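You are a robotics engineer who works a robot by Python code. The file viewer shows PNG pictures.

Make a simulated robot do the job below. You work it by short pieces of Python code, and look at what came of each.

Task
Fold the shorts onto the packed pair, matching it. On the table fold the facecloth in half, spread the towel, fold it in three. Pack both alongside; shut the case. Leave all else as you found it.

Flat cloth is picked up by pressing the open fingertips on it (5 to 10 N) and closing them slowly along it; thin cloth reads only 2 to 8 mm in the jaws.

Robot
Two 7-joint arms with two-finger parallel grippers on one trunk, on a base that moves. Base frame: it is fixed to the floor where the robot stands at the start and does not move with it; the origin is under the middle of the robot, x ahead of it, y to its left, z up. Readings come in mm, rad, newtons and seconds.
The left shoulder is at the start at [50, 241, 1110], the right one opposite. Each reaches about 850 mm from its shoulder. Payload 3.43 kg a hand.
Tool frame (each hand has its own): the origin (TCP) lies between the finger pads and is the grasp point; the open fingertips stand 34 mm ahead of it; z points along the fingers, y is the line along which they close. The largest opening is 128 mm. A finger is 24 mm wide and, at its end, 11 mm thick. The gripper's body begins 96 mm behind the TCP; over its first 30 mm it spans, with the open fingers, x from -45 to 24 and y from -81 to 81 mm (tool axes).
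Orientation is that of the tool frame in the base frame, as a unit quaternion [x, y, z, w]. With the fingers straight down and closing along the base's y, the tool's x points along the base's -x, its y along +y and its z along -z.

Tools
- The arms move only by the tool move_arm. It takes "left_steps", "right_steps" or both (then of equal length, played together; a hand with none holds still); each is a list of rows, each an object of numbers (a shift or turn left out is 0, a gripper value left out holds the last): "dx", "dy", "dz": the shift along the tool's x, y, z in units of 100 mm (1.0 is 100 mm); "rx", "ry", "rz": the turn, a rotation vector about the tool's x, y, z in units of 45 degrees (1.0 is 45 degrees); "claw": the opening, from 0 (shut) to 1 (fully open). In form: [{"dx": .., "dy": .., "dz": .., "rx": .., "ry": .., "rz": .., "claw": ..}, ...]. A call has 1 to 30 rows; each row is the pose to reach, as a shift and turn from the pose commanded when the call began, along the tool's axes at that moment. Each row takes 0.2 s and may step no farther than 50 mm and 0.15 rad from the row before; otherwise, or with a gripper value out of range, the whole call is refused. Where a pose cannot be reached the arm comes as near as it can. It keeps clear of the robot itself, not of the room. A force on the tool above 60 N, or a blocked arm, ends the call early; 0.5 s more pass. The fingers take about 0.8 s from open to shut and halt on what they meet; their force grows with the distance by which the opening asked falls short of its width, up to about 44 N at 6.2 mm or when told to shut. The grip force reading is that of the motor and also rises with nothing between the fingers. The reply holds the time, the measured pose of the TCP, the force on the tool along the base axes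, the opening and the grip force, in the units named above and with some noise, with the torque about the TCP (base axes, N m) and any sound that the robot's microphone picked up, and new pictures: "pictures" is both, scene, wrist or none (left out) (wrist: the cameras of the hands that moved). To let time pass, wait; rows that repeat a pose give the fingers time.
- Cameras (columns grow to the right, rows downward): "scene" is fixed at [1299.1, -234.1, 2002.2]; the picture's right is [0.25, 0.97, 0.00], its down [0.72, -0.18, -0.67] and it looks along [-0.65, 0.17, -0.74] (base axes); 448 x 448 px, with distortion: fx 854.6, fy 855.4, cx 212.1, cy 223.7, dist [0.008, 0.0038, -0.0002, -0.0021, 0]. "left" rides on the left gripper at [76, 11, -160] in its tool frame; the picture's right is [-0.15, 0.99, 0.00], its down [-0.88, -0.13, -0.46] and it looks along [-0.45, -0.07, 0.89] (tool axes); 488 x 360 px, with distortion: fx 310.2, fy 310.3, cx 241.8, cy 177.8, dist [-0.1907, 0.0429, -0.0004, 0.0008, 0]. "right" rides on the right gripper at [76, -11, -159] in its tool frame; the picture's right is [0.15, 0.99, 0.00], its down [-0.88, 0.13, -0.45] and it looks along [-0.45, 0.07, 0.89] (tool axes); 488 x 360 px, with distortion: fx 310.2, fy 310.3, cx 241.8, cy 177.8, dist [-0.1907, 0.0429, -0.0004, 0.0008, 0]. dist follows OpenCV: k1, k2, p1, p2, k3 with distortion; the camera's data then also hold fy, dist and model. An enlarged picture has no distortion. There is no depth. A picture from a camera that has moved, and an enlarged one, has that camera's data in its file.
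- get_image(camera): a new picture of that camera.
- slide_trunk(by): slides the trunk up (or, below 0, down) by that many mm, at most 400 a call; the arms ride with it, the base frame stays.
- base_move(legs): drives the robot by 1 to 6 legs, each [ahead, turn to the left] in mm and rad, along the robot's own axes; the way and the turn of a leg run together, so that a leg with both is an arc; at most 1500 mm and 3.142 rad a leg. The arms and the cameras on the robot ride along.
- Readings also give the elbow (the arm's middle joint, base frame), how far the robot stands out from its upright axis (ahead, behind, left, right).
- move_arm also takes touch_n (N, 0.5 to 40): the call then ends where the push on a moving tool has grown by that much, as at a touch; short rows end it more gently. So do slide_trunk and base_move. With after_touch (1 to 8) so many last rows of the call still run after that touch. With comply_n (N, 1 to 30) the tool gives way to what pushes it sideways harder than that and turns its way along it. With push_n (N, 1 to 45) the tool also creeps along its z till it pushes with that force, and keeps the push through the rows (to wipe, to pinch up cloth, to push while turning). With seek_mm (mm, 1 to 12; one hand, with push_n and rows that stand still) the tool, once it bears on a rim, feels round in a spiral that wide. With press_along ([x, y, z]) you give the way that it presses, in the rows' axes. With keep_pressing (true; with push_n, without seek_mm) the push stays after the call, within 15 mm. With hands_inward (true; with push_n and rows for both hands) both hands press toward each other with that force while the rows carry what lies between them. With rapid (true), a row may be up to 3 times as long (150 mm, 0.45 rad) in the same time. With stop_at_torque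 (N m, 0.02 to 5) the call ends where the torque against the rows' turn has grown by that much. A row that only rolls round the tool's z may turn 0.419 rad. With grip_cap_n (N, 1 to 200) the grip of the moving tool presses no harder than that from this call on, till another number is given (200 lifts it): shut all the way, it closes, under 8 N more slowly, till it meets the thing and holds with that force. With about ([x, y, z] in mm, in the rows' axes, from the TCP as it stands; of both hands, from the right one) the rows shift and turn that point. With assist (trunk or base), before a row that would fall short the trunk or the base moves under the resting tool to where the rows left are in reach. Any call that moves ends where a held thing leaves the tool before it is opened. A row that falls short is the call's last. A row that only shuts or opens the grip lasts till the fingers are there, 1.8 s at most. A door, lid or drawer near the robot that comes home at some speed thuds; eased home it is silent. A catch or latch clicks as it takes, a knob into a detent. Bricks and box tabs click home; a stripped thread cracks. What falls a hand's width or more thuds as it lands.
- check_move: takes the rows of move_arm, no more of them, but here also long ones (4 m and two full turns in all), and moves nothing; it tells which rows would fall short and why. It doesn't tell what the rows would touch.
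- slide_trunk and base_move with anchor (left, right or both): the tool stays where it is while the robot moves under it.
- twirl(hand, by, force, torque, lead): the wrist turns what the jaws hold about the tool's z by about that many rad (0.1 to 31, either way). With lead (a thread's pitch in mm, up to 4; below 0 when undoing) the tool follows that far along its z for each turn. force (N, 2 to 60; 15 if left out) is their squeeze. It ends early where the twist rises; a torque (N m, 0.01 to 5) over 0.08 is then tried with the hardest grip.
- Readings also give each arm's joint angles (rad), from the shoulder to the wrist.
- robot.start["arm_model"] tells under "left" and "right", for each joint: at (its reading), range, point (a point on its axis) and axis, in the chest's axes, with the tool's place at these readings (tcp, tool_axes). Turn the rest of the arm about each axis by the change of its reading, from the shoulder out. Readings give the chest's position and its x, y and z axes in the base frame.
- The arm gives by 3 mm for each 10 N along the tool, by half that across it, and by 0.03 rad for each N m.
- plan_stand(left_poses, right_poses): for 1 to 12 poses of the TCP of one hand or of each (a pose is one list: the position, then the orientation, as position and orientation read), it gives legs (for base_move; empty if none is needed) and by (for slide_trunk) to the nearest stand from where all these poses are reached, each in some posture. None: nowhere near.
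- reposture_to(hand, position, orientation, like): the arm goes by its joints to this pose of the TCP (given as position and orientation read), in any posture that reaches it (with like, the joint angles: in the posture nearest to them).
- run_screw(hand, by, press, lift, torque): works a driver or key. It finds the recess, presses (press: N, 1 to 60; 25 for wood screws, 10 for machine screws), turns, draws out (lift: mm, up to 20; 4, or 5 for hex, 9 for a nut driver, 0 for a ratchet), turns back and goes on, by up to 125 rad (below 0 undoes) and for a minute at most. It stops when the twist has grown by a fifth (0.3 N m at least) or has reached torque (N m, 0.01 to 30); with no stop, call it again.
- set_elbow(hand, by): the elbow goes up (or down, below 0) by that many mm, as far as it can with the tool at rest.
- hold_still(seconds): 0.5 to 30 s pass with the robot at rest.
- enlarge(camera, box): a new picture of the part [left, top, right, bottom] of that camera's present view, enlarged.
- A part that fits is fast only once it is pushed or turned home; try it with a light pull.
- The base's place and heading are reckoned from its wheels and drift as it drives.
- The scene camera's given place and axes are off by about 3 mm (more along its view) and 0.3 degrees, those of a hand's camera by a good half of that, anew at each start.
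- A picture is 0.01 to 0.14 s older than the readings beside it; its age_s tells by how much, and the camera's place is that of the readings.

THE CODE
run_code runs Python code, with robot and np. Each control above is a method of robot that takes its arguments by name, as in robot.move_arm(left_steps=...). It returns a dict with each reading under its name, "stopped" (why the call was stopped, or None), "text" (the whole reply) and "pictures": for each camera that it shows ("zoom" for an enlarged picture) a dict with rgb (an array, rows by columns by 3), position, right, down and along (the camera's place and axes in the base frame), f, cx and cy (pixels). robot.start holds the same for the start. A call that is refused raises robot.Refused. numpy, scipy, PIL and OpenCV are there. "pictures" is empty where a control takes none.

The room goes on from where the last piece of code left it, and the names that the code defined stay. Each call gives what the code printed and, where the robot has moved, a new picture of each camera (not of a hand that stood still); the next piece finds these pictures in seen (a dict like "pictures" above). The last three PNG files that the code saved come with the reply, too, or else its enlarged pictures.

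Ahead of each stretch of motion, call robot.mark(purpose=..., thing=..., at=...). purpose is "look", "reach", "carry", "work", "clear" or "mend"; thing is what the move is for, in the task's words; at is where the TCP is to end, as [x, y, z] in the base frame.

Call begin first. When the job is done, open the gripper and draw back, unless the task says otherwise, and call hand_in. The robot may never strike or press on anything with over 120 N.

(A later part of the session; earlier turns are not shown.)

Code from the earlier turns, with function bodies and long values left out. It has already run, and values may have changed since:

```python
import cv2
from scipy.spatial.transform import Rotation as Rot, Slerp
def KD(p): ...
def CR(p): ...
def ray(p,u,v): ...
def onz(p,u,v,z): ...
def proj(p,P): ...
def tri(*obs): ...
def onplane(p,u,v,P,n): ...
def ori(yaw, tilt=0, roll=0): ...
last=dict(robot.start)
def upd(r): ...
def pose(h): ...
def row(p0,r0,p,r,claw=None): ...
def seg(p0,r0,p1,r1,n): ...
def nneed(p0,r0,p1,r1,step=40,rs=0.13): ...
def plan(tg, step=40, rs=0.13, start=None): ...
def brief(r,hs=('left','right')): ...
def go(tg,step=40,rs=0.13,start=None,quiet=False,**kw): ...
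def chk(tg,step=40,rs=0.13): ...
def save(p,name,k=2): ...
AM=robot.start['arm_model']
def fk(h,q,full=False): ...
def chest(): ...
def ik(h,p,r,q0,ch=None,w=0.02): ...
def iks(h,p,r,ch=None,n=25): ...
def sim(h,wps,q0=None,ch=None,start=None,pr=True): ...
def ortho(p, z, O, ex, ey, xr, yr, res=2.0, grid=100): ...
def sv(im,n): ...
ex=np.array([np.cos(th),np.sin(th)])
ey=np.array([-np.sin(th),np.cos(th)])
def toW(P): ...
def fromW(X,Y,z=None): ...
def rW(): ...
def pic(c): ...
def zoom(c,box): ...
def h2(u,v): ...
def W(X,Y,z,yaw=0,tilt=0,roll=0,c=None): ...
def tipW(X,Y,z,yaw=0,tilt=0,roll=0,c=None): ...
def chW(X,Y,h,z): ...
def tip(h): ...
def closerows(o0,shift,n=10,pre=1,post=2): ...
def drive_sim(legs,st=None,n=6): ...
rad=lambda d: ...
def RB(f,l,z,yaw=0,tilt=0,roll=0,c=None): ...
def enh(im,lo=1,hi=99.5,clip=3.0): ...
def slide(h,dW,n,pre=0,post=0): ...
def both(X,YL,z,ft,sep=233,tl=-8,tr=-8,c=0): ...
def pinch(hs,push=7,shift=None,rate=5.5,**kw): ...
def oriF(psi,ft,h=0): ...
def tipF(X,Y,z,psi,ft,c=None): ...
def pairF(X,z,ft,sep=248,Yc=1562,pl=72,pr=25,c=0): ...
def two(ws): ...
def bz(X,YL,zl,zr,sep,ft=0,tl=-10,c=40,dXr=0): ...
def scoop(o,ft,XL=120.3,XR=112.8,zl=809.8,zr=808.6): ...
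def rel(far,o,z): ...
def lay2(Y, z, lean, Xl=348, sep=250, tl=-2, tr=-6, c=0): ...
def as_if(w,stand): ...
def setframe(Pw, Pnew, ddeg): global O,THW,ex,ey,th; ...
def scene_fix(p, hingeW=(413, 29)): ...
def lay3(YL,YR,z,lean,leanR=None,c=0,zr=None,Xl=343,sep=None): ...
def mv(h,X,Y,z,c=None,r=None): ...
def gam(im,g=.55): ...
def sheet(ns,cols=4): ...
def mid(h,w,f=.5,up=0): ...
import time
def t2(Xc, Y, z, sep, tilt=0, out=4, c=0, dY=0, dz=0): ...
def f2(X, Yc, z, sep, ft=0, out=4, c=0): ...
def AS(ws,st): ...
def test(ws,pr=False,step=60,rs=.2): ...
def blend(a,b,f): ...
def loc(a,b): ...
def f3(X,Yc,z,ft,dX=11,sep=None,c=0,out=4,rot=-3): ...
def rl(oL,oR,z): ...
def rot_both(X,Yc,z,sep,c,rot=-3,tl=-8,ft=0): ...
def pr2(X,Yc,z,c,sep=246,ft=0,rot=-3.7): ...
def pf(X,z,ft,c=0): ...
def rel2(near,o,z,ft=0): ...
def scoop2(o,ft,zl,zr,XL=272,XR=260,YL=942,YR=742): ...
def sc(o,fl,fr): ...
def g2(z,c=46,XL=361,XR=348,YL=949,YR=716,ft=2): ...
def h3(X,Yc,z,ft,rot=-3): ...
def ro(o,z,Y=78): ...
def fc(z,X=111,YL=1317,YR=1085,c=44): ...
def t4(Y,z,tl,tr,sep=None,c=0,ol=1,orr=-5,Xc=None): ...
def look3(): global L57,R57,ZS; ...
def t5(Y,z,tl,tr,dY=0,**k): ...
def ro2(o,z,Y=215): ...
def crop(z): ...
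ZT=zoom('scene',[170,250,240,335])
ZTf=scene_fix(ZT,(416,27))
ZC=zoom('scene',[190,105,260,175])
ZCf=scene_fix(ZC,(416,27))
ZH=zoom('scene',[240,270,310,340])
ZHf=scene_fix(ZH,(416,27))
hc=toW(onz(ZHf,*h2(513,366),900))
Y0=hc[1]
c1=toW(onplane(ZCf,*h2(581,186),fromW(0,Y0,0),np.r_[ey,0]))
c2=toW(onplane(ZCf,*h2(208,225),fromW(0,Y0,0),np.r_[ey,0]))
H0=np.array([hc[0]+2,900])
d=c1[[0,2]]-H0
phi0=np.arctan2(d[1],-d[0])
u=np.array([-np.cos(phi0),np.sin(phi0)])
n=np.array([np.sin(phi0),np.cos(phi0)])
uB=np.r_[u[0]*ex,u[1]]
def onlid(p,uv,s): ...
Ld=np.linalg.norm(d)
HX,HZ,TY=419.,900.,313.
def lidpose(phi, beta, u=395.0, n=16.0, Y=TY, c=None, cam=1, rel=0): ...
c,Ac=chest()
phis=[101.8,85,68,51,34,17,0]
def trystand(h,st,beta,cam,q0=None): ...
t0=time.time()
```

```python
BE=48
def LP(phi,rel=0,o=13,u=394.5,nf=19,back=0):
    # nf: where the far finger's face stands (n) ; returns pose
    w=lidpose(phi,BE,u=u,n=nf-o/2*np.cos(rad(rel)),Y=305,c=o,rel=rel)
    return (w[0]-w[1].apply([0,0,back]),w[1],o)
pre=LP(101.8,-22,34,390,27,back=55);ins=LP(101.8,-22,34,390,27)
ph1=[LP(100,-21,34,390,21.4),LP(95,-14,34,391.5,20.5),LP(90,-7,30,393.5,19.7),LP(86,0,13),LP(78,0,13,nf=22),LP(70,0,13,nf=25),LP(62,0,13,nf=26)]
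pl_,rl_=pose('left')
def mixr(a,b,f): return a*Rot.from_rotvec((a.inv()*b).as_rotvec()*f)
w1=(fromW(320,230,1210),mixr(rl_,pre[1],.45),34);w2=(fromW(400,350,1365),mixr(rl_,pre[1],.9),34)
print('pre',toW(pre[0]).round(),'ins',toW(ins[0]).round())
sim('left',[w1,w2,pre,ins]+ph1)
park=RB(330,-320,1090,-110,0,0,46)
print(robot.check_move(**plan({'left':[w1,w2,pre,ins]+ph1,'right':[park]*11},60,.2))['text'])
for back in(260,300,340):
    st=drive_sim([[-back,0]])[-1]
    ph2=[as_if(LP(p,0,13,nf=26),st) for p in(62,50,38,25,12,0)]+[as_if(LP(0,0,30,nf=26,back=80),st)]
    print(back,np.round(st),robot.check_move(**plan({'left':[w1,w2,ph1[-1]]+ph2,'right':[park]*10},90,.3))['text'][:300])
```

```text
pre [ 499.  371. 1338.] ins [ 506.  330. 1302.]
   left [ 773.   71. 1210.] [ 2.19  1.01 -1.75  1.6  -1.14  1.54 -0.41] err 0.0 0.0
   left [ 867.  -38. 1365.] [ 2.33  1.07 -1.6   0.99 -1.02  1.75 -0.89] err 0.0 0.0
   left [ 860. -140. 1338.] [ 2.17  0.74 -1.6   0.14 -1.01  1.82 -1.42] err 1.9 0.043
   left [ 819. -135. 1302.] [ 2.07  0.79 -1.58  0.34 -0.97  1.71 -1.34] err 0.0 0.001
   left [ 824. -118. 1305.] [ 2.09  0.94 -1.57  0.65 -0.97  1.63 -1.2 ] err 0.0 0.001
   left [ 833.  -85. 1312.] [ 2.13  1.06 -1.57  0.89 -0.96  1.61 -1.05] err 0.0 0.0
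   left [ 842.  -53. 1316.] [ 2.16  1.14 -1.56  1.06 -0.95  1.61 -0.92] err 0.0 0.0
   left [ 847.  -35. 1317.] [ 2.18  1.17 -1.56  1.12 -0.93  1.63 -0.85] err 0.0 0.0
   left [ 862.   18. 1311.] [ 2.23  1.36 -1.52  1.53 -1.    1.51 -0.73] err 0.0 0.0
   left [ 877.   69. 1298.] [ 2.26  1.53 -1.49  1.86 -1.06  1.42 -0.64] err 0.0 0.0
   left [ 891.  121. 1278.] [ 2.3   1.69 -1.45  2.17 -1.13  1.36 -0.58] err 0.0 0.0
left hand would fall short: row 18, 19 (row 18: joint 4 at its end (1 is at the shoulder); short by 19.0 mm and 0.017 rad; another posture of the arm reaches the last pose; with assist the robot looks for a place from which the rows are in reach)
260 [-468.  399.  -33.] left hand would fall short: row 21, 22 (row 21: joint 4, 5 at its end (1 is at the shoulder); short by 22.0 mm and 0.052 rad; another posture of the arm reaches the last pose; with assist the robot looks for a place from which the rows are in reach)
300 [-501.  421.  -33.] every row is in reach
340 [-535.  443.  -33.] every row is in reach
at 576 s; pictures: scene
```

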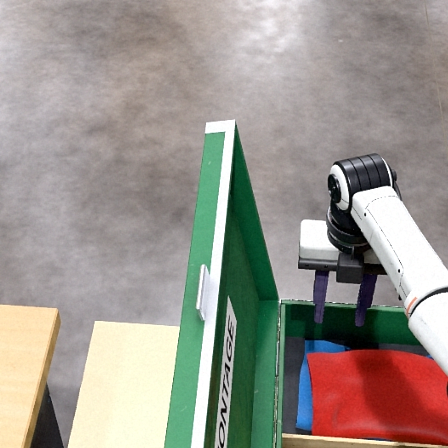

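```python
pre=LP(101.8,-24,34,390,27,back=42)
for pm in(70,68,66):
    p1=ph1[:5]+[LP(pm,0,13,nf=26)]
    print(pm,robot.check_move(**plan({'left':[w1,w2,pre,ins]+p1,'right':[park]*10},60,.2))['text'][:200])
    for back in(280,300):
        st=drive_sim([[-back,0]])[-1]
        ph2=[as_if(LP(p,0,13,nf=26),st) for p in(pm,55,40,25,12,0)]+[as_if(LP(0,0,30,nf=30,back=70),st)]
        print('   ',back,robot.check_move(**plan({'left':[w1,w2,p1[-1]]+ph2,'right':[park]*10},90,.3))['text'][:200])
print(len(plan({'left':[w1,w2,pre],'right':[park]*3},40,.14)['left_steps']))
```

```text
70 left hand would fall short: row 18 (row 18: the arm is stretched; short by 3.0 mm and 0.0 rad; another posture of the arm reaches the last pose; with assist the robot looks for a place from which the 
    280 every row is in reach
    300 left hand would fall short: row 17 (row 17: the arm is stretched; short by 13.0 mm and 0.0 rad; another posture of the arm reaches the last pose; with assist the robot looks for a place from which the
68 left hand would fall short: row 18 (row 18: the arm is stretched; short by 3.0 mm and 0.0 rad; another posture of the arm reaches the last pose; with assist the robot looks for a place from which the 
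    280 every row is in reach
    300 every row is in reach
66 left hand would fall short: row 18 (row 18: the arm is stretched; short by 3.0 mm and 0.0 rad; another posture of the arm reaches the last pose; with assist the robot looks for a place from which the 
    280 every row is in reach
    300 every row is in reach
25
at 576 s; pictures: scene
```

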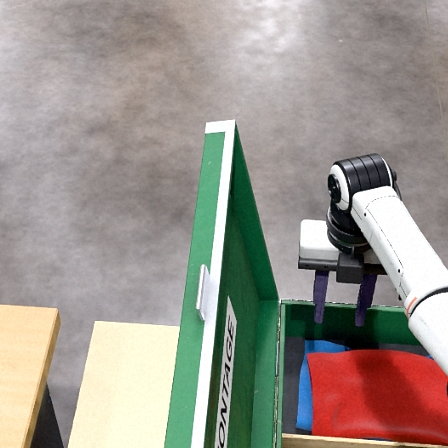

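```python
pre=LP(101.8,-28,34,392,27,back=36)
pr_,rr_=pose('right')
rt=[(pr_+(park[0]-pr_)*f+[0,0,30*np.sin(np.pi*f)],mixr(rr_,park[1],f),46) for f in(.45,.85,1)]
tg={'left':[w1,w2,pre],'right':rt}
t=robot.check_move(**plan(tg,40,.14))['text'];print(t)
if 'every row' in t:
    robot.mark(purpose='reach',thing='case lid: its tab',at=list(map(float,ins[0])))
    r=go(tg,step=40,rs=.14,pictures='both');print(tip('left'),tip('right'))
    L60=pic('left');ZL=zoom('left',[140,40,350,200]);sv(cv2.resize(ZL['rgb'],None,fx=2,fy=2,interpolation=cv2.INTER_CUBIC),'a')
    ZT2=zoom('scene',[150,215,280,345]);sv(cv2.resize(ZT2['rgb'],None,fx=2,fy=2,interpolation=cv2.INTER_CUBIC),'b')
```

```text
every row is in reach
t 580.1 stopped: None
  left [848.3, -135.4, 1325.6] F [1.0, 0.4, -0.4] open 34.3 grip 0.0 q [2.14, 0.922, -1.559, 0.531, -1.018, 1.665, -1.318] elb [1109.0, 109.0, 1330.0]
  right [496.3, 629.9, 1088.8] F [1.1, -2.1, -1.2] open 45.2 grip 0.0 q [1.592, 1.323, -1.201, 2.213, -1.326, 1.874, -0.297] elb [491.0, 916.0, 1230.0]
  left joints allow a turn about the tool's z of [1.571, -4.363]
  right joints allow a turn about the tool's z of [3.316, -2.618]
  trunk travel left (down, up) [-392.0, 9.0]
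  robot x, y, heading [955.2, 610.7, -2.414]
  stands out [620.0, 280.0, 660.0, 600.0]
  chest position [956.4, 611.5, 1220.5]
[ 504.91  333.06 1303.72] [-142.9  -187.69 1054.8 ]
at 580 s; pictures: scene, right, left, a.png, b.png
```

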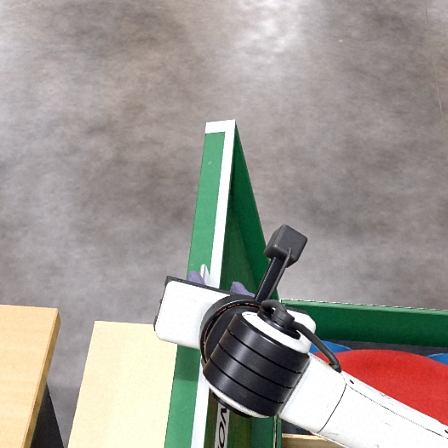

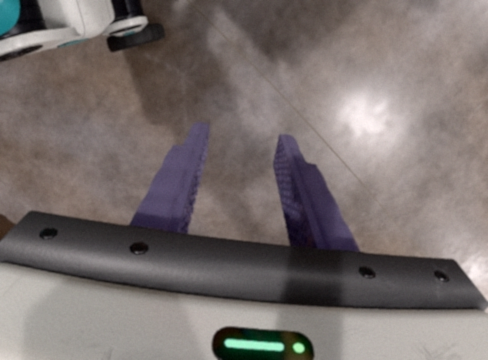

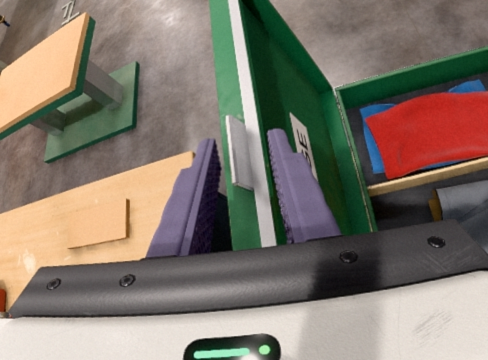

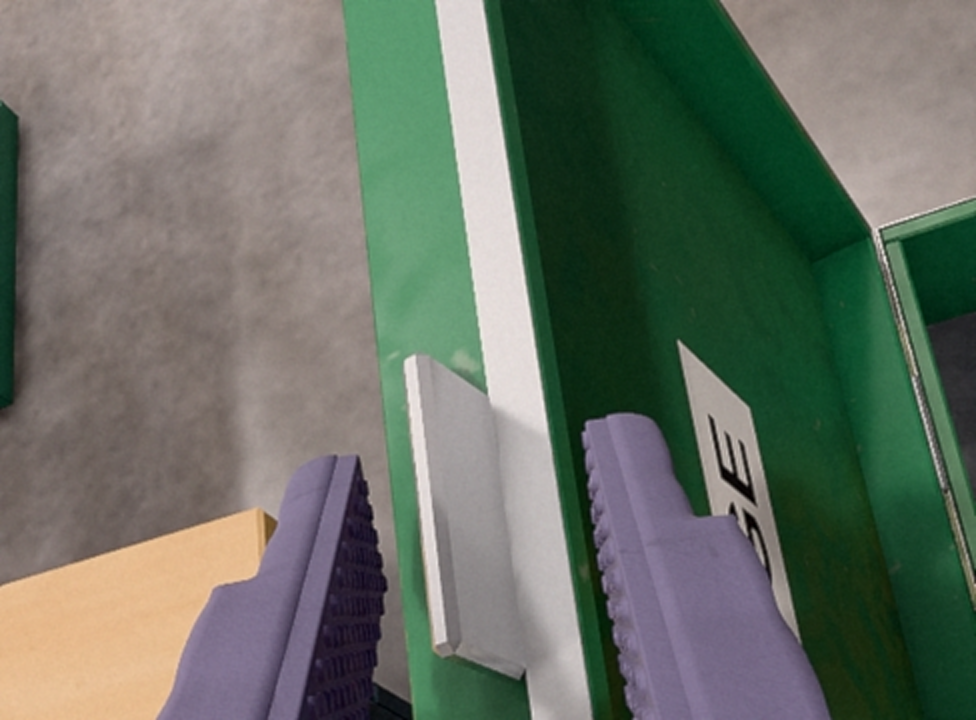

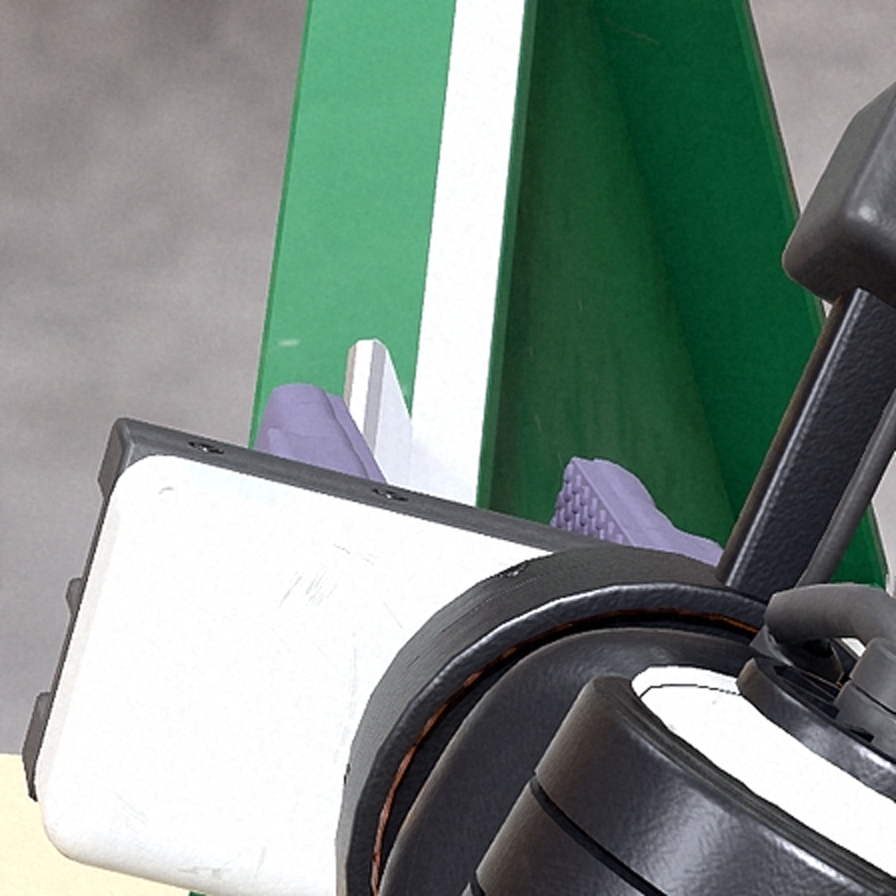

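```python
def seg3(p,a,b,L):
    o,r1=ray(p,*h2(*a));_,r2=ray(p,*h2(*b));d=np.r_[ey,0]*L
    s,res,_,_=np.linalg.lstsq(np.c_[-r1,r2],d,rcond=None);return toW(o+s[0]*r1),toW(o+s[1]*r2),res
def inlid(P,phi=101.8):
    a=rad(phi);q=np.array([P[0]-HX,P[2]-HZ]);return np.round([q@[-np.cos(a),np.sin(a)],q@[np.sin(a),np.cos(a)],P[1]],1)
A_,B_,res=seg3(ZL,(416,357),(447,650),58.1);print(A_.round(1),B_.round(1),res,inlid(A_),inlid(B_))
A_,B_,res=seg3(ZL,(490,396),(524,676),58);print('base',inlid(A_),inlid(B_),res)
print('hinge corner',toW(onz(ZL,*h2(880,230),900)).round(1),toW(onz(ZL,*h2(960,560),900)).round(1))
for nm,s,l in(('near end',(375,610),(447,650)),('far end',(432,153),(416,357))):
    X,e=tri((ZTf,*h2(*s)),(ZL,*h2(*l)));print(nm,inlid(toW(X)),e.round(1))
p,rr=pose('left')
for sy in(1,-1):
    print('finger corners',[inlid(toW(p+rr.apply([x,sy*17,34]))) for x in(12,-12)])
    P=p+rr.apply([12,sy*17,34]);c=CR(ZL)@(P-np.array(ZL['position']));print(2*(ZL['f']*c[0]/c[2]+ZL['cx'])+.5,2*(ZL['f']*c[1]/c[2]+ZL['cy'])+.5)
```

```text
[ 520.1  292.4 1284.4] [ 519.5  350.5 1284.2] [0.43] [397.   20.4 292.4] [396.6  19.8 350.5]
base [377.7  16.7 293.7] [377.5  16.4 351.7] [0.12]
hinge corner [424.6  37.5 900. ] [425.7 213.8 900. ]
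near end [415.2  10.7 355.7] [3.4 3.4]
far end [415.5  10.8 301.1] [4.4 4.4]
finger corners [array([412.7, -17.6, 325. ]), array([396.9,  -9.4, 341. ])]
571.5591697391724 404.0675704513508
finger corners [array([428.6,  12.4, 325.1]), array([412.8,  20.7, 341.2])]
352.6694430953013 435.2493341456692
at 580 s; pictures: none, as the robot has not moved
```

```python
from PIL import Image
ps=pic('scene');pl=pic('left')
Image.fromarray(ps['rgb']).resize((896,896),Image.LANCZOS).save('s.png')
Image.fromarray(pl['rgb']).resize((976,720),Image.LANCZOS).save('l.png')
print(inlid(toW(tip('left'))) if len(tip('left'))==3 else '', tip('left'))
```

```text
[ 338.2 -355.2  -99.1] [ 504.91  333.06 1303.72]
at 580 s; pictures: s.png, l.png
```

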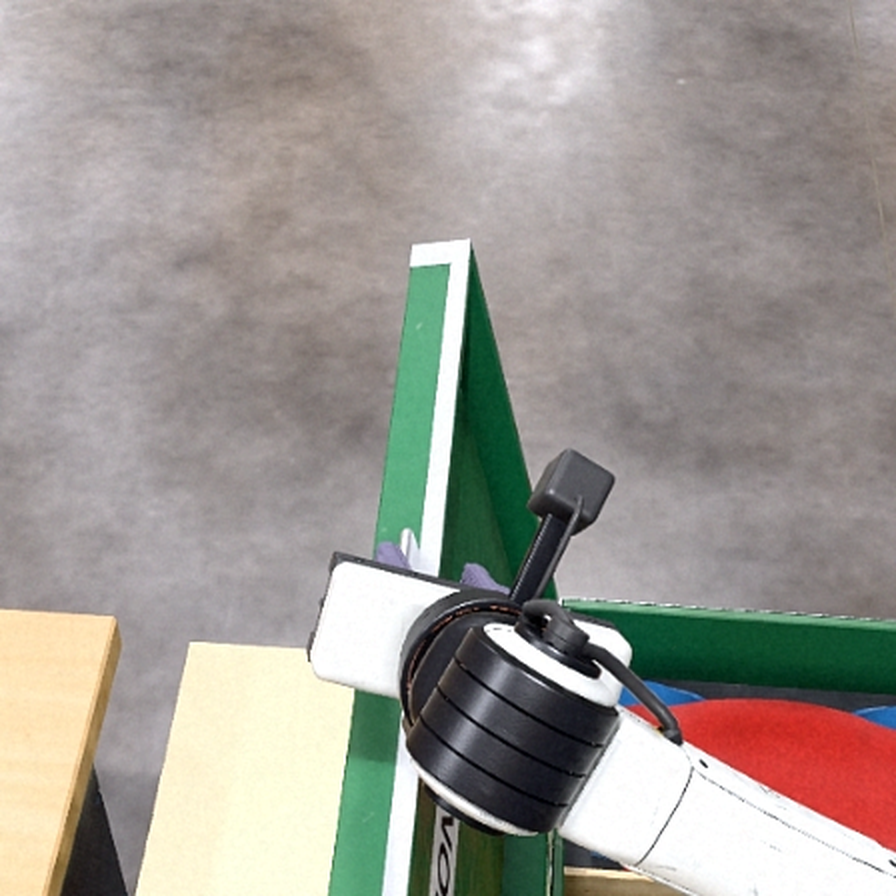

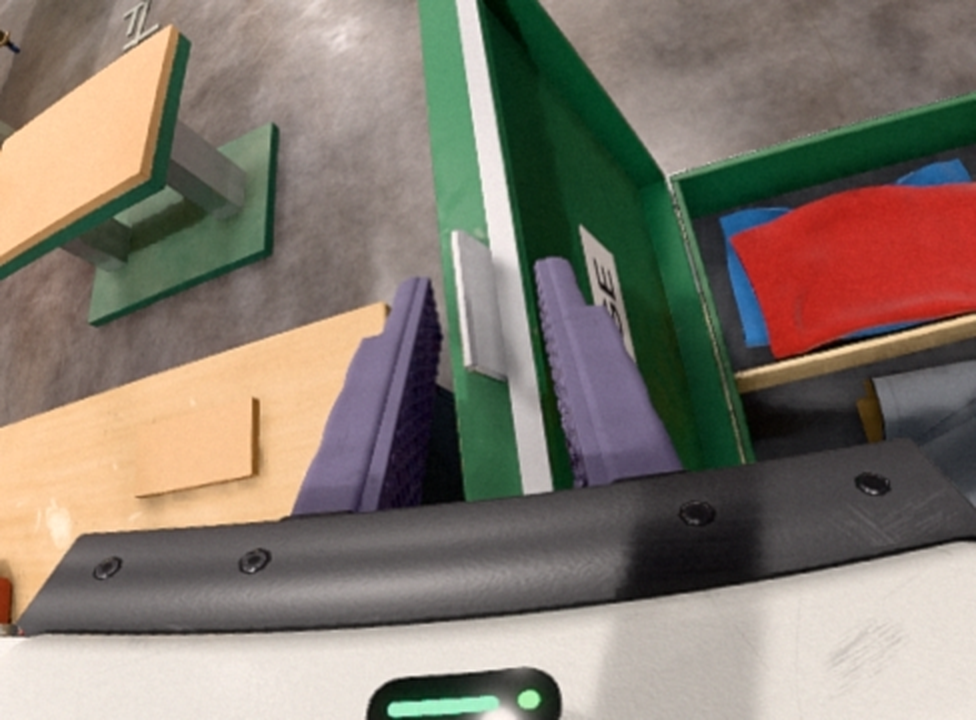

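```python
HX,HZ=423.,898.
LY=312
def LP(phi,rel=0,o=13,u=394.5,nf=19,back=0):
    w=lidpose(phi,BE,u=u,n=nf-o/2*np.cos(rad(rel)),Y=LY,c=o,rel=rel)
    return (w[0]-w[1].apply([0,0,back]),w[1],o)
def corners(w,phi):
    p,r,o=w
    out=[]
    for sy in (1,-1):
        for sx in (12,-12):
            out.append(inlid(toW(p+r.apply([sx,sy*o/2,34])),phi))
    return np.array(out)
p,r=pose('left')
print(corners((p,r,34),101.8))
for rel in (-22,-25,-28):
    ins=LP(101.8,rel,34,390,27)
    print(rel,corners(ins,101.8).tolist())
    print(robot.check_move(**plan({'left':[ins]},step=10))['text'])
```

```text
[[413.8 -22.  325. ]
 [398.1 -13.7 341. ]
 [429.7   8.1 325.1]
 [413.9  16.4 341.2]]
-22 [[391.9, -7.9, 304.0], [375.4, -1.2, 320.0], [404.6, 23.7, 304.0], [388.1, 30.3, 320.0]]
every row is in reach
-25 [[390.9, -7.6, 304.0], [374.7, -0.0, 320.0], [405.3, 23.2, 304.0], [389.1, 30.8, 320.0]]
every row is in reach
-28 [[389.9, -7.2, 304.0], [374.1, 1.2, 320.0], [405.9, 22.8, 304.0], [390.1, 31.2, 320.0]]
every row is in reach
at 580 s; pictures: scene
```

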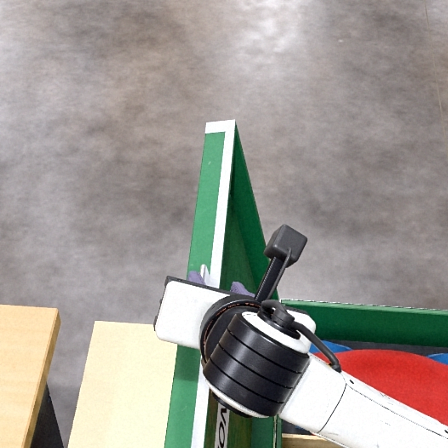

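```python
ins=LP(101.8,-24,38,389,27)
print(corners(ins,101.8).tolist())
t=robot.check_move(**plan({'left':[ins]},step=10))['text'];print(t)
if t.startswith('every row is in reach'):
    robot.mark(purpose='reach',thing='case lid: its tab',at=[float(v) for v in ins[0]])
    r=go({'left':[ins]},step=8,touch_n=7)
    print(r['stopped'],r['left_ft_force'])
    p,rr=pose('left');print(corners((p,rr,r['left_opening']),101.8))
    z=zoom('left',[150,70,350,250]);Image.fromarray(z['rgb']).save('z.png')
```

```text
[[389.4, -11.3, 304.0], [373.1, -4.1, 320.0], [404.9, 23.4, 304.0], [388.6, 30.6, 320.0]]
every row is in reach
t 581.8 stopped: None
  left [824.9, -138.3, 1298.7] F [1.2, -1.3, -0.4] open 38.4 grip 0.0 q [2.066, 0.852, -1.55, 0.435, -0.99, 1.67, -1.332] elb [1083.0, 106.0, 1325.0]
  left joints allow a turn about the tool's z of [1.571, -4.363]
  trunk travel left (down, up) [-392.0, 9.0]
  robot x, y, heading [955.1, 610.7, -2.414]
  stands out [640.0, 280.0, 660.0, 600.0]
  chest position [955.9, 611.4, 1220.5]
None [1.2, -1.3, -0.4]
[[389.  -11.1 303.4]
 [372.7  -3.7 319.4]
 [404.7  24.  303.2]
 [388.4  31.3 319.3]]
at 582 s; pictures: scene, left, z.png
```

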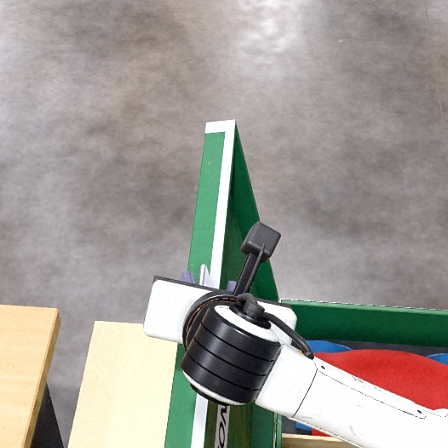

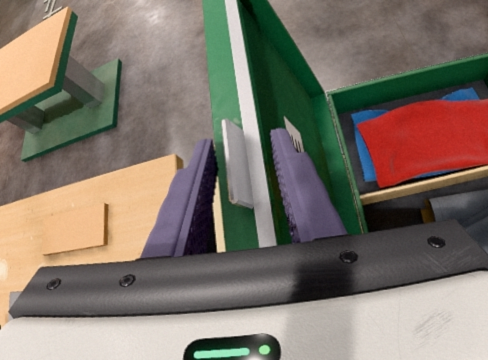

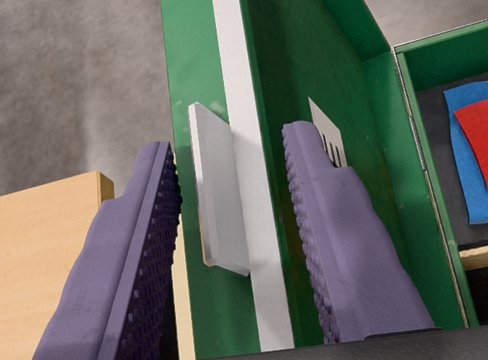

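```python
z2=zoom('left',[190,100,310,230]);Image.fromarray(z2['rgb']).resize((z2['rgb'].shape[1]*2,z2['rgb'].shape[0]*2),Image.LANCZOS).save('z.png');print(z2['rgb'].shape,{k:v for k,v in z2.items() if k!='rgb'})
pl2=pic('left')
Image.fromarray(pl2['rgb']).resize((976,720),Image.LANCZOS).save('l.png')
```

```text
(360, 488, 3) {'position': array([ 902.9, -112.9, 1455.9]), 'right': array([ 0.35,  0.88, -0.32]), 'down': array([ 0.84, -0.45, -0.31]), 'along': array([-0.42, -0.16, -0.9 ]), 'f': 842.3, 'cx': 220.9, 'cy': 215.6, 'age_s': 0.034}
at 582 s; pictures: z.png, l.png
```

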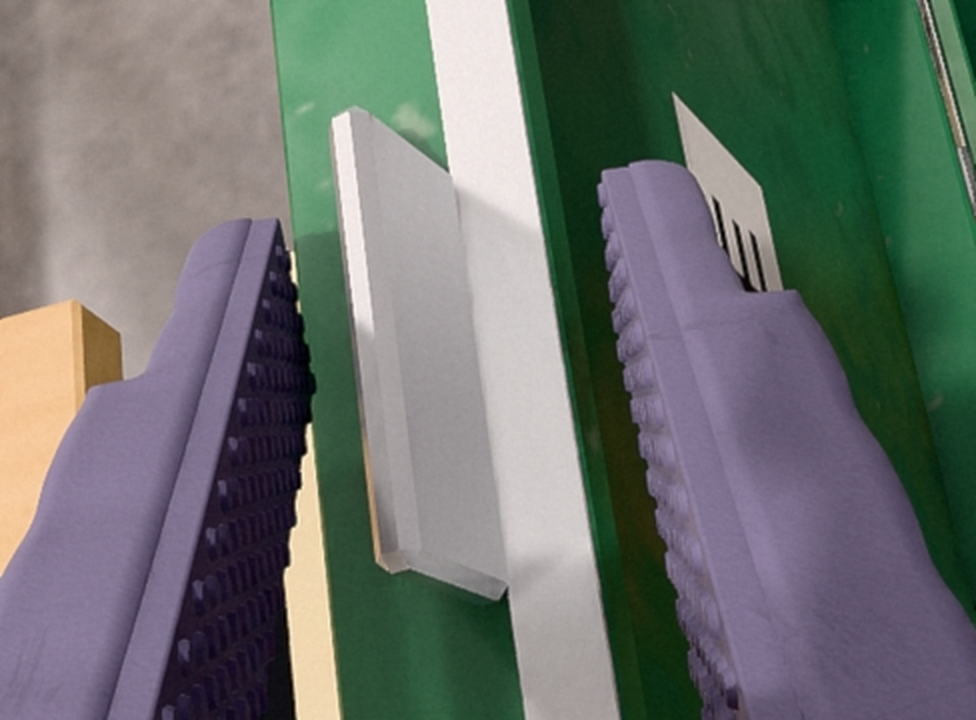

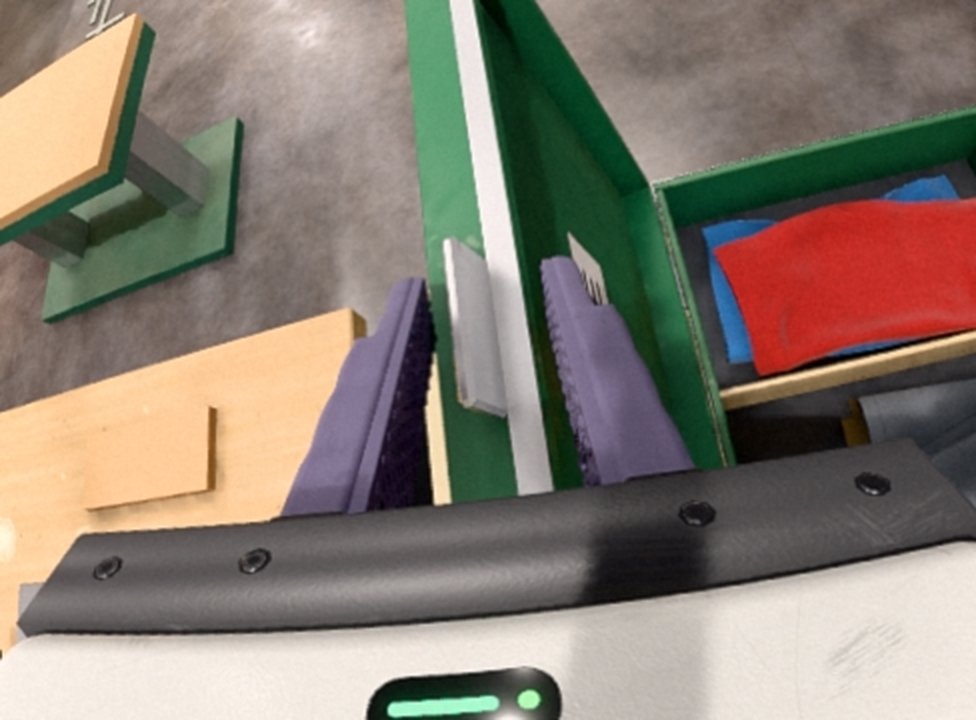

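```python
for a,b in [((455,233),(448,240)),((468,370),(463,405)),((488,248),(484,261)),((503,381),(505,416))]:
    X,e=tri((pl,*h2(*a)),(pl2,*h2(*b)));print(inlid(toW(X)),e.round(1))
for a,b in [((345,113),(390,565)),((452,178),(507,592))]:
    A,B,res=seg3(z2,a,b,-60);print(inlid(A),inlid(B),res)
    A,B,res=seg3(z2,a,b,60);print(inlid(A),inlid(B),res)
seqA=[LP(100,-21,34,390,21.4),LP(95,-14,34,391.5,20.5),LP(90,-7,30,393.5,19.7),LP(86,0,13),LP(78,0,13,nf=22),LP(68,0,13,nf=26)]
pp=plan({'left':seqA},step=12,rs=0.05);print(len(pp['left_steps']))
print(robot.check_move(**pp)['text'])
```

```text
[402.1  14.3 295.3] [0.4 0.4]
[397.4  17.2 350.3] [0.1 0.1]
[385.3  10.3 296.8] [0.1 0.1]
[387.5   8.6 354.2] [0.5 0.5]
[ 713.4 -169.9  520. ] [ 713.5 -169.7  460. ] [0.06]
[394.8  18.2 289.5] [394.7  18.  349.5] [0.06]
[ 738.7 -168.6  521.3] [ 739.1 -168.   461.3] [0.51]
[369.5  17.  288.3] [369.2  16.3 348.2] [0.51]
21
every row is in reach
at 582 s; pictures: scene
```

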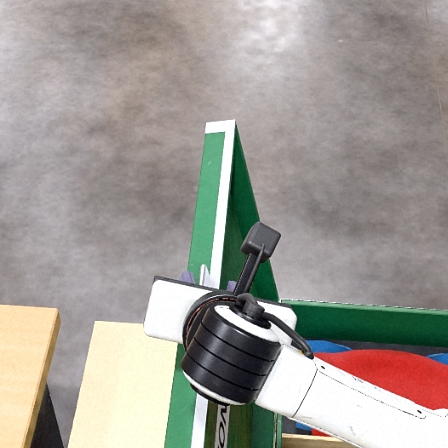

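```python
seqA=[LP(100,-21,34,389,21.4),LP(97.5,-17.5,34,389.5,21),LP(95,-14,34,390,20.5),LP(92.5,-10.5,31,391,20),LP(90,-7,28,392,19.7),LP(88,-3.5,22,392.5,19.3),LP(86,0,17,392.5,19),LP(84,0,13,392.5,19),LP(80,0,13,392.5,21),LP(76,0,13,392.5,23),LP(72,0,13,392.5,25),LP(68,0,13,392.5,26)]
for w,ph in zip(seqA,[100,97.5,95,92.5,90,88,86,84,80,76,72,68]): print(ph,corners(w,ph)[[1,3]].tolist())
pp=plan({'left':seqA},step=12,rs=0.05);print(len(pp['left_steps']))
t=robot.check_move(**pp)['text'];print(t)
if t.startswith('every row is in reach'):
    robot.mark(purpose='work',thing='case lid: shut it',at=[float(v) for v in seqA[-1][0]])
    r=go({'left':seqA},step=12,rs=0.05,touch_n=16)
    print(r['text'][:600])
    p,rr=pose('left');print(corners((p,rr,r['left_opening']),68))
    z2=zoom('left',[190,100,310,230]);Image.fromarray(z2['rgb']).resize((976,720),Image.LANCZOS).save('z.png')
```

```text
100 [[374.6, -7.1, 320.0], [386.8, 24.6, 320.0]]
97.5 [[375.9, -8.7, 320.0], [386.1, 23.7, 320.0]]
95 [[377.2, -10.3, 320.0], [385.5, 22.7, 320.0]]
92.5 [[379.4, -8.9, 320.0], [385.1, 21.6, 320.0]]
90 [[381.4, -7.0, 320.0], [384.9, 20.8, 320.0]]
88 [[382.9, -2.1, 320.0], [384.3, 19.8, 320.0]]
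86 [[383.6, 2.0, 320.0], [383.6, 19.0, 320.0]]
84 [[383.6, 6.0, 320.0], [383.6, 19.0, 320.0]]
80 [[383.6, 8.0, 320.0], [383.6, 21.0, 320.0]]
76 [[383.6, 10.0, 320.0], [383.6, 23.0, 320.0]]
72 [[383.6, 12.0, 320.0], [383.6, 25.0, 320.0]]
68 [[383.6, 13.0, 320.0], [383.6, 26.0, 320.0]]
26
every row is in reach
t 591.3 stopped: None
  left [885.7, 76.1, 1291.2] F [1.1, -0.9, -0.4] open 13.4 grip 0.5 q [2.25, 1.581, -1.461, 1.929, -1.08, 1.41, -0.648] elb [1278.0, 160.0, 1232.0]
  left joints allow a turn about the tool's z of [2.269, -3.665]
  trunk travel left (down, up) [-392.0, 9.0]
  robot x, y, heading [955.2, 610.7, -2.414]
  stands out [450.0, 280.0, 610.0, 600.0]
  chest position [956.2, 611.6, 1220.2]
time_s: 591.3
left_position: [885.7, 76.1, 1291.2]
left_orientation: [0.197, 0.878, -0.119, -0.42]
left_ft_force: [1.1, -0.9, -0.4]
left_torque: [0.3, -0.09, -0.53]
left_opening: 13.4
left_grip_force: 0.5
left_joint angles: [2.25, 1.581, -1.461, 1.929, -1.08, 1.41, -0.648]
left_elbow: [1278.0, 160.0, 1232.0]
right_position: [496.3, 629.8, 1088.8]
right_orientation: [0.829, -0.56, 0.0, 0.001]
right_ft_force: [1.0, -2.1, -1.4]
right_torque: [0.39, 0.19, 0.09]
right_opening: 45.2
right_grip_force: 0.1
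right_joint angles: [1.593, 1.321, -1.201, 2.211, -1.325, 1.876, -0.293]
right_elbow: [490.0, 91
[[402.5  12.6 303.7]
 [384.7  12.5 319.8]
 [402.5  26.  303.8]
 [384.7  25.9 319.9]]
at 591 s; pictures: scene, left, z.png
```

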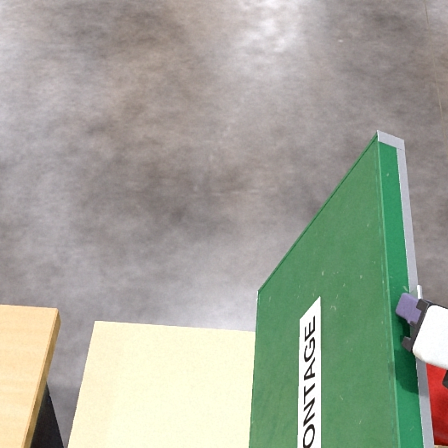

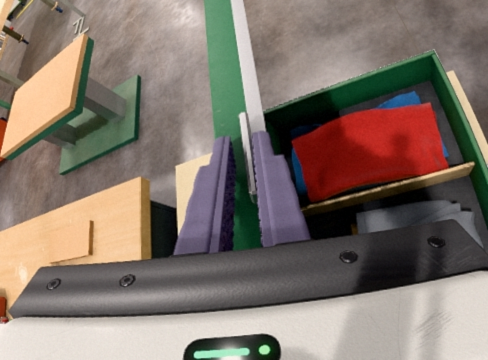

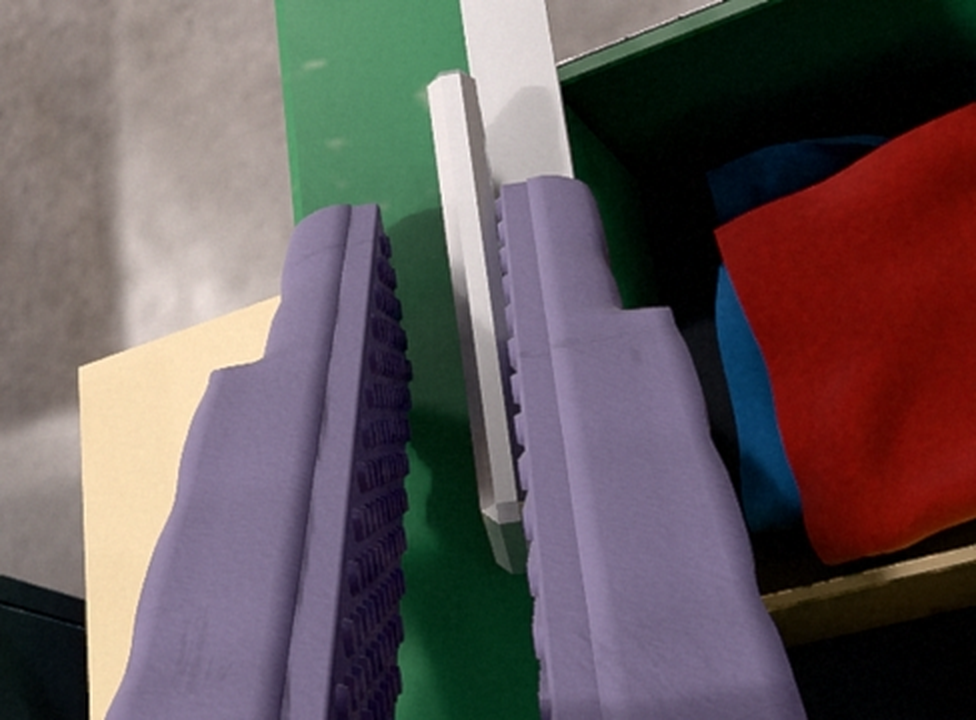

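```python
A,B,res=seg3(z2,(452,85),(503,510),60);print(inlid(A,68),inlid(B,68),res)
print(rW())
```

```text
[386.1  15.9 281.8] [386.1  15.5 341.8] [0.13]
[-248.66  259.31  -32.61]
at 591 s; pictures: none, as the robot has not moved
```

```python
zs=zoom('scene',[378,265,448,335]);Image.fromarray(zs['rgb']).resize((896,896),Image.LANCZOS).save('zs.png')
za=zoom('left',[220,100,280,145]);Image.fromarray(za['rgb']).resize((976,720),Image.LANCZOS).save('za.png')
zb=zoom('left',[225,172,285,217]);Image.fromarray(zb['rgb']).resize((976,720),Image.LANCZOS).save('zb.png')
print(za['rgb'].shape,zb['rgb'].shape,zs['rgb'].shape)
```

```text
(360, 488, 3) (360, 488, 3) (448, 448, 3)
at 591 s; pictures: zs.png, za.png, zb.png
```

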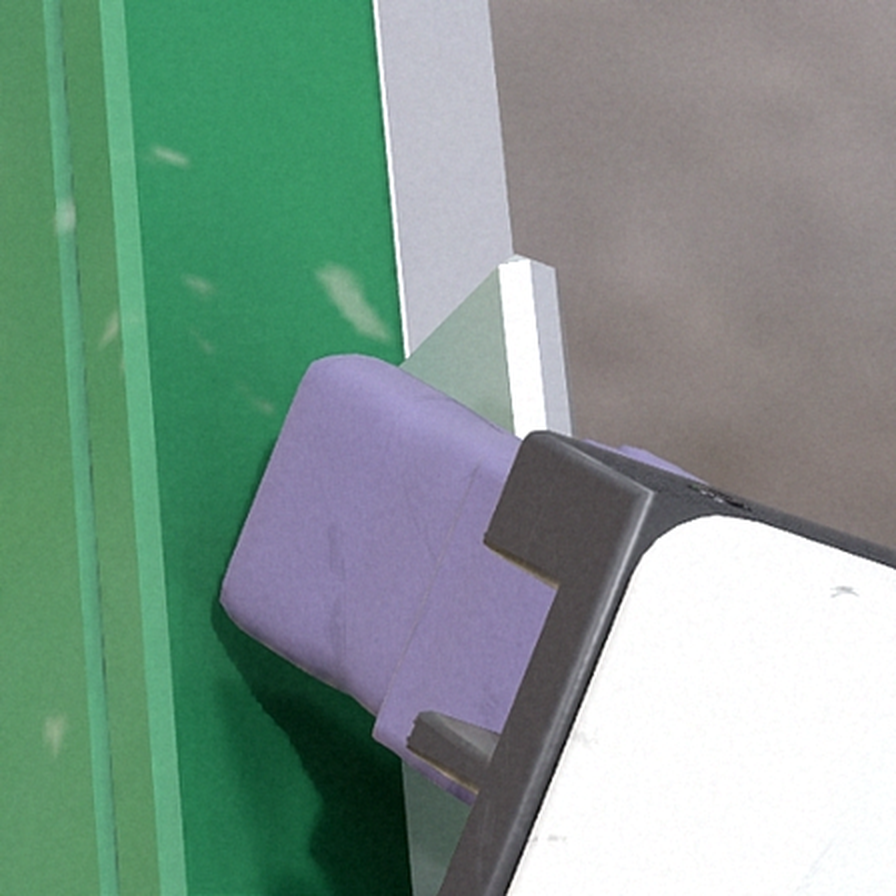

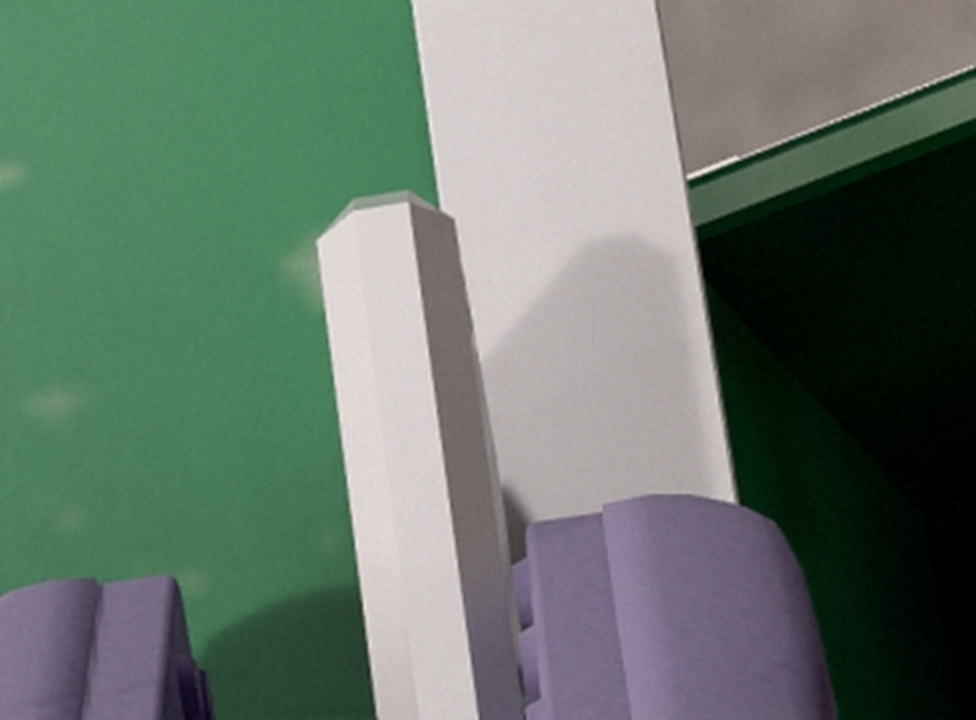

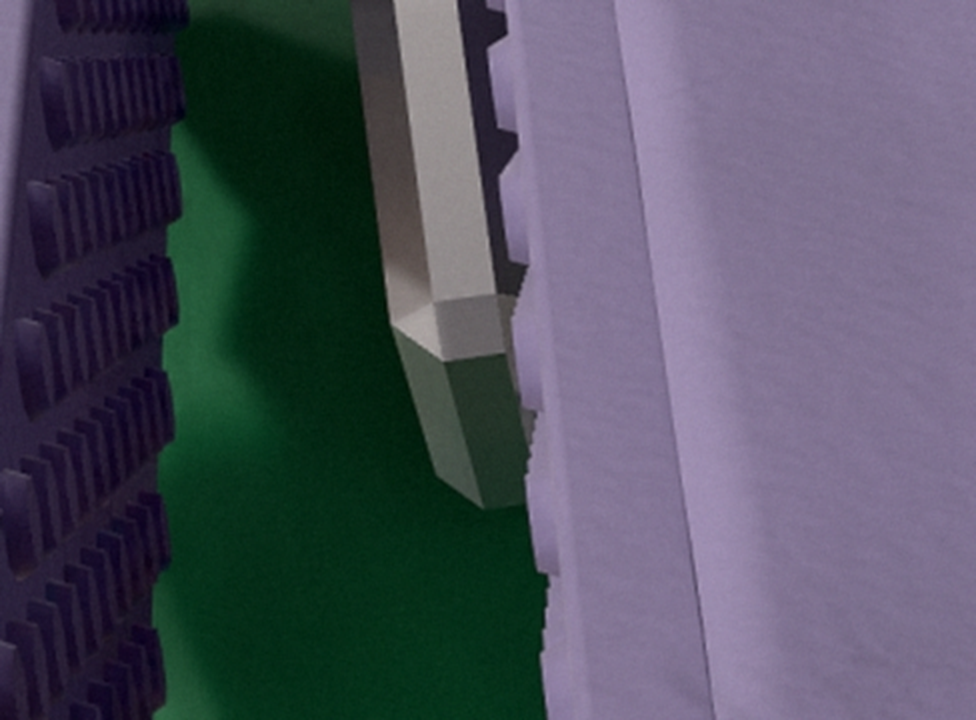

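```python
def seg3b(pa,a,pb,b,L):
    o,r1=ray(pa,*h2(*a));_,r2=ray(pb,*h2(*b));d=np.r_[ey,0]*L
    s,res,_,_=np.linalg.lstsq(np.c_[-r1,r2],d,rcond=None);return toW(o+s[0]*r1),toW(o+s[1]*r2),res
for L in (56.4,57):
    A,B,res=seg3b(za,(383,207),zb,(466,298),L);print(inlid(A,68),inlid(B,68),res)
# lower arc as seen from the stand after backing
for d in (280,290,300):
    stand=drive_sim([[-d,0]])[-1]
    ws=[as_if(LP(p,0,13,392.5,26),stand) for p in (68,55,40,25,12,0)]+[as_if(LP(0,0,30,392.5,30,back=70),stand)]
    print(d,np.round(stand,1))
    cur=pose('left')
    inter=[as_if(LP(68,0,13,392.5,26),s) for s in drive_sim([[-d,0]],n=3)[:-1]]
    print(robot.check_move(**plan({'left':inter+ws},step=100,rs=0.3))['text'])
```

```text
[399.5  15.4 288.9] [399.5  14.5 345.3] [0.8]
[397.6  15.4 287.7] [397.6  14.5 344.6] [0.82]
280 [-484.5  410.2  -32.6]
every row is in reach
290 [-492.9  415.6  -32.6]
every row is in reach
300 [-501.4  421.   -32.6]
every row is in reach
at 591 s; pictures: scene
```

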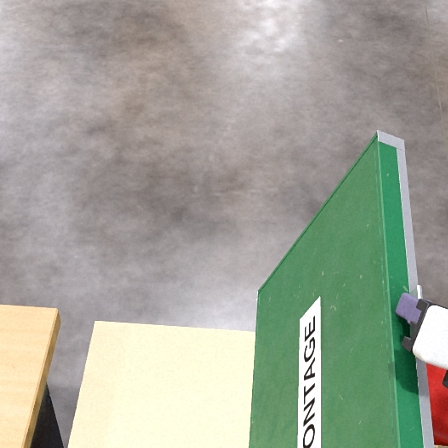

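```python
endp=LP(0,0,13,392.5,26)
robot.mark(purpose='work',thing='case lid: shut it',at=[float(v) for v in endp[0]])
r=upd(robot.base_move(legs=[[-290,0]],anchor='left',touch_n=16))
print(r['text'][:900]);print(rW())
p,rr=pose('left');print(corners((p,rr,r['left_opening']),68))
z2=zoom('left',[190,100,310,230]);Image.fromarray(z2['rgb']).resize((976,720),Image.LANCZOS).save('z.png')
zs=zoom('scene',[378,265,448,335]);Image.fromarray(zs['rgb']).resize((896,896),Image.LANCZOS).save('zs.png')
```

```text
time_s: 597.5
left_position: [894.3, 79.1, 1291.7]
left_orientation: [0.196, 0.878, -0.119, -0.419]
left_ft_force: [2.7, -0.1, -1.7]
left_torque: [0.1, 0.16, -0.48]
left_opening: 13.6
left_grip_force: 1.0
left_joint angles: [1.981, 0.682, -1.583, 0.592, -0.99, 1.297, -1.232]
left_elbow: [1249.0, 308.0, 1321.0]
right_position: [715.7, 824.9, 1088.8]
right_orientation: [0.83, -0.558, 0.0, 0.001]
right_ft_force: [1.3, -1.2, -0.9]
right_torque: [0.25, 0.3, 0.03]
right_opening: 45.2
right_grip_force: 0.1
right_joint angles: [1.593, 1.321, -1.201, 2.213, -1.326, 1.876, -0.293]
right_elbow: [708.0, 1110.0, 1229.0]
trunk travel left (down, up): [-391.0, 10.0]
robot x, y, heading: [1176.3, 810.2, -2.404]
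stands out: [740.0, 280.0, 520.0, 600.0]
chest position: [1175.7, 809.6, 1220.1]
chest axes: [[-0.7408, -0.6717, 0.0003], [0.6717, -0.7408, 0.0], [0.0002, 0.0002, 1.0]]
[-500.55  418.17  -32.04]
[[404.9   7.9 311.2]
 [387.1   7.8 327.3]
 [404.9  21.5 311.3]
 [387.   21.4 327.4]]
at 598 s; pictures: scene, right, left, z.png, zs.png
```

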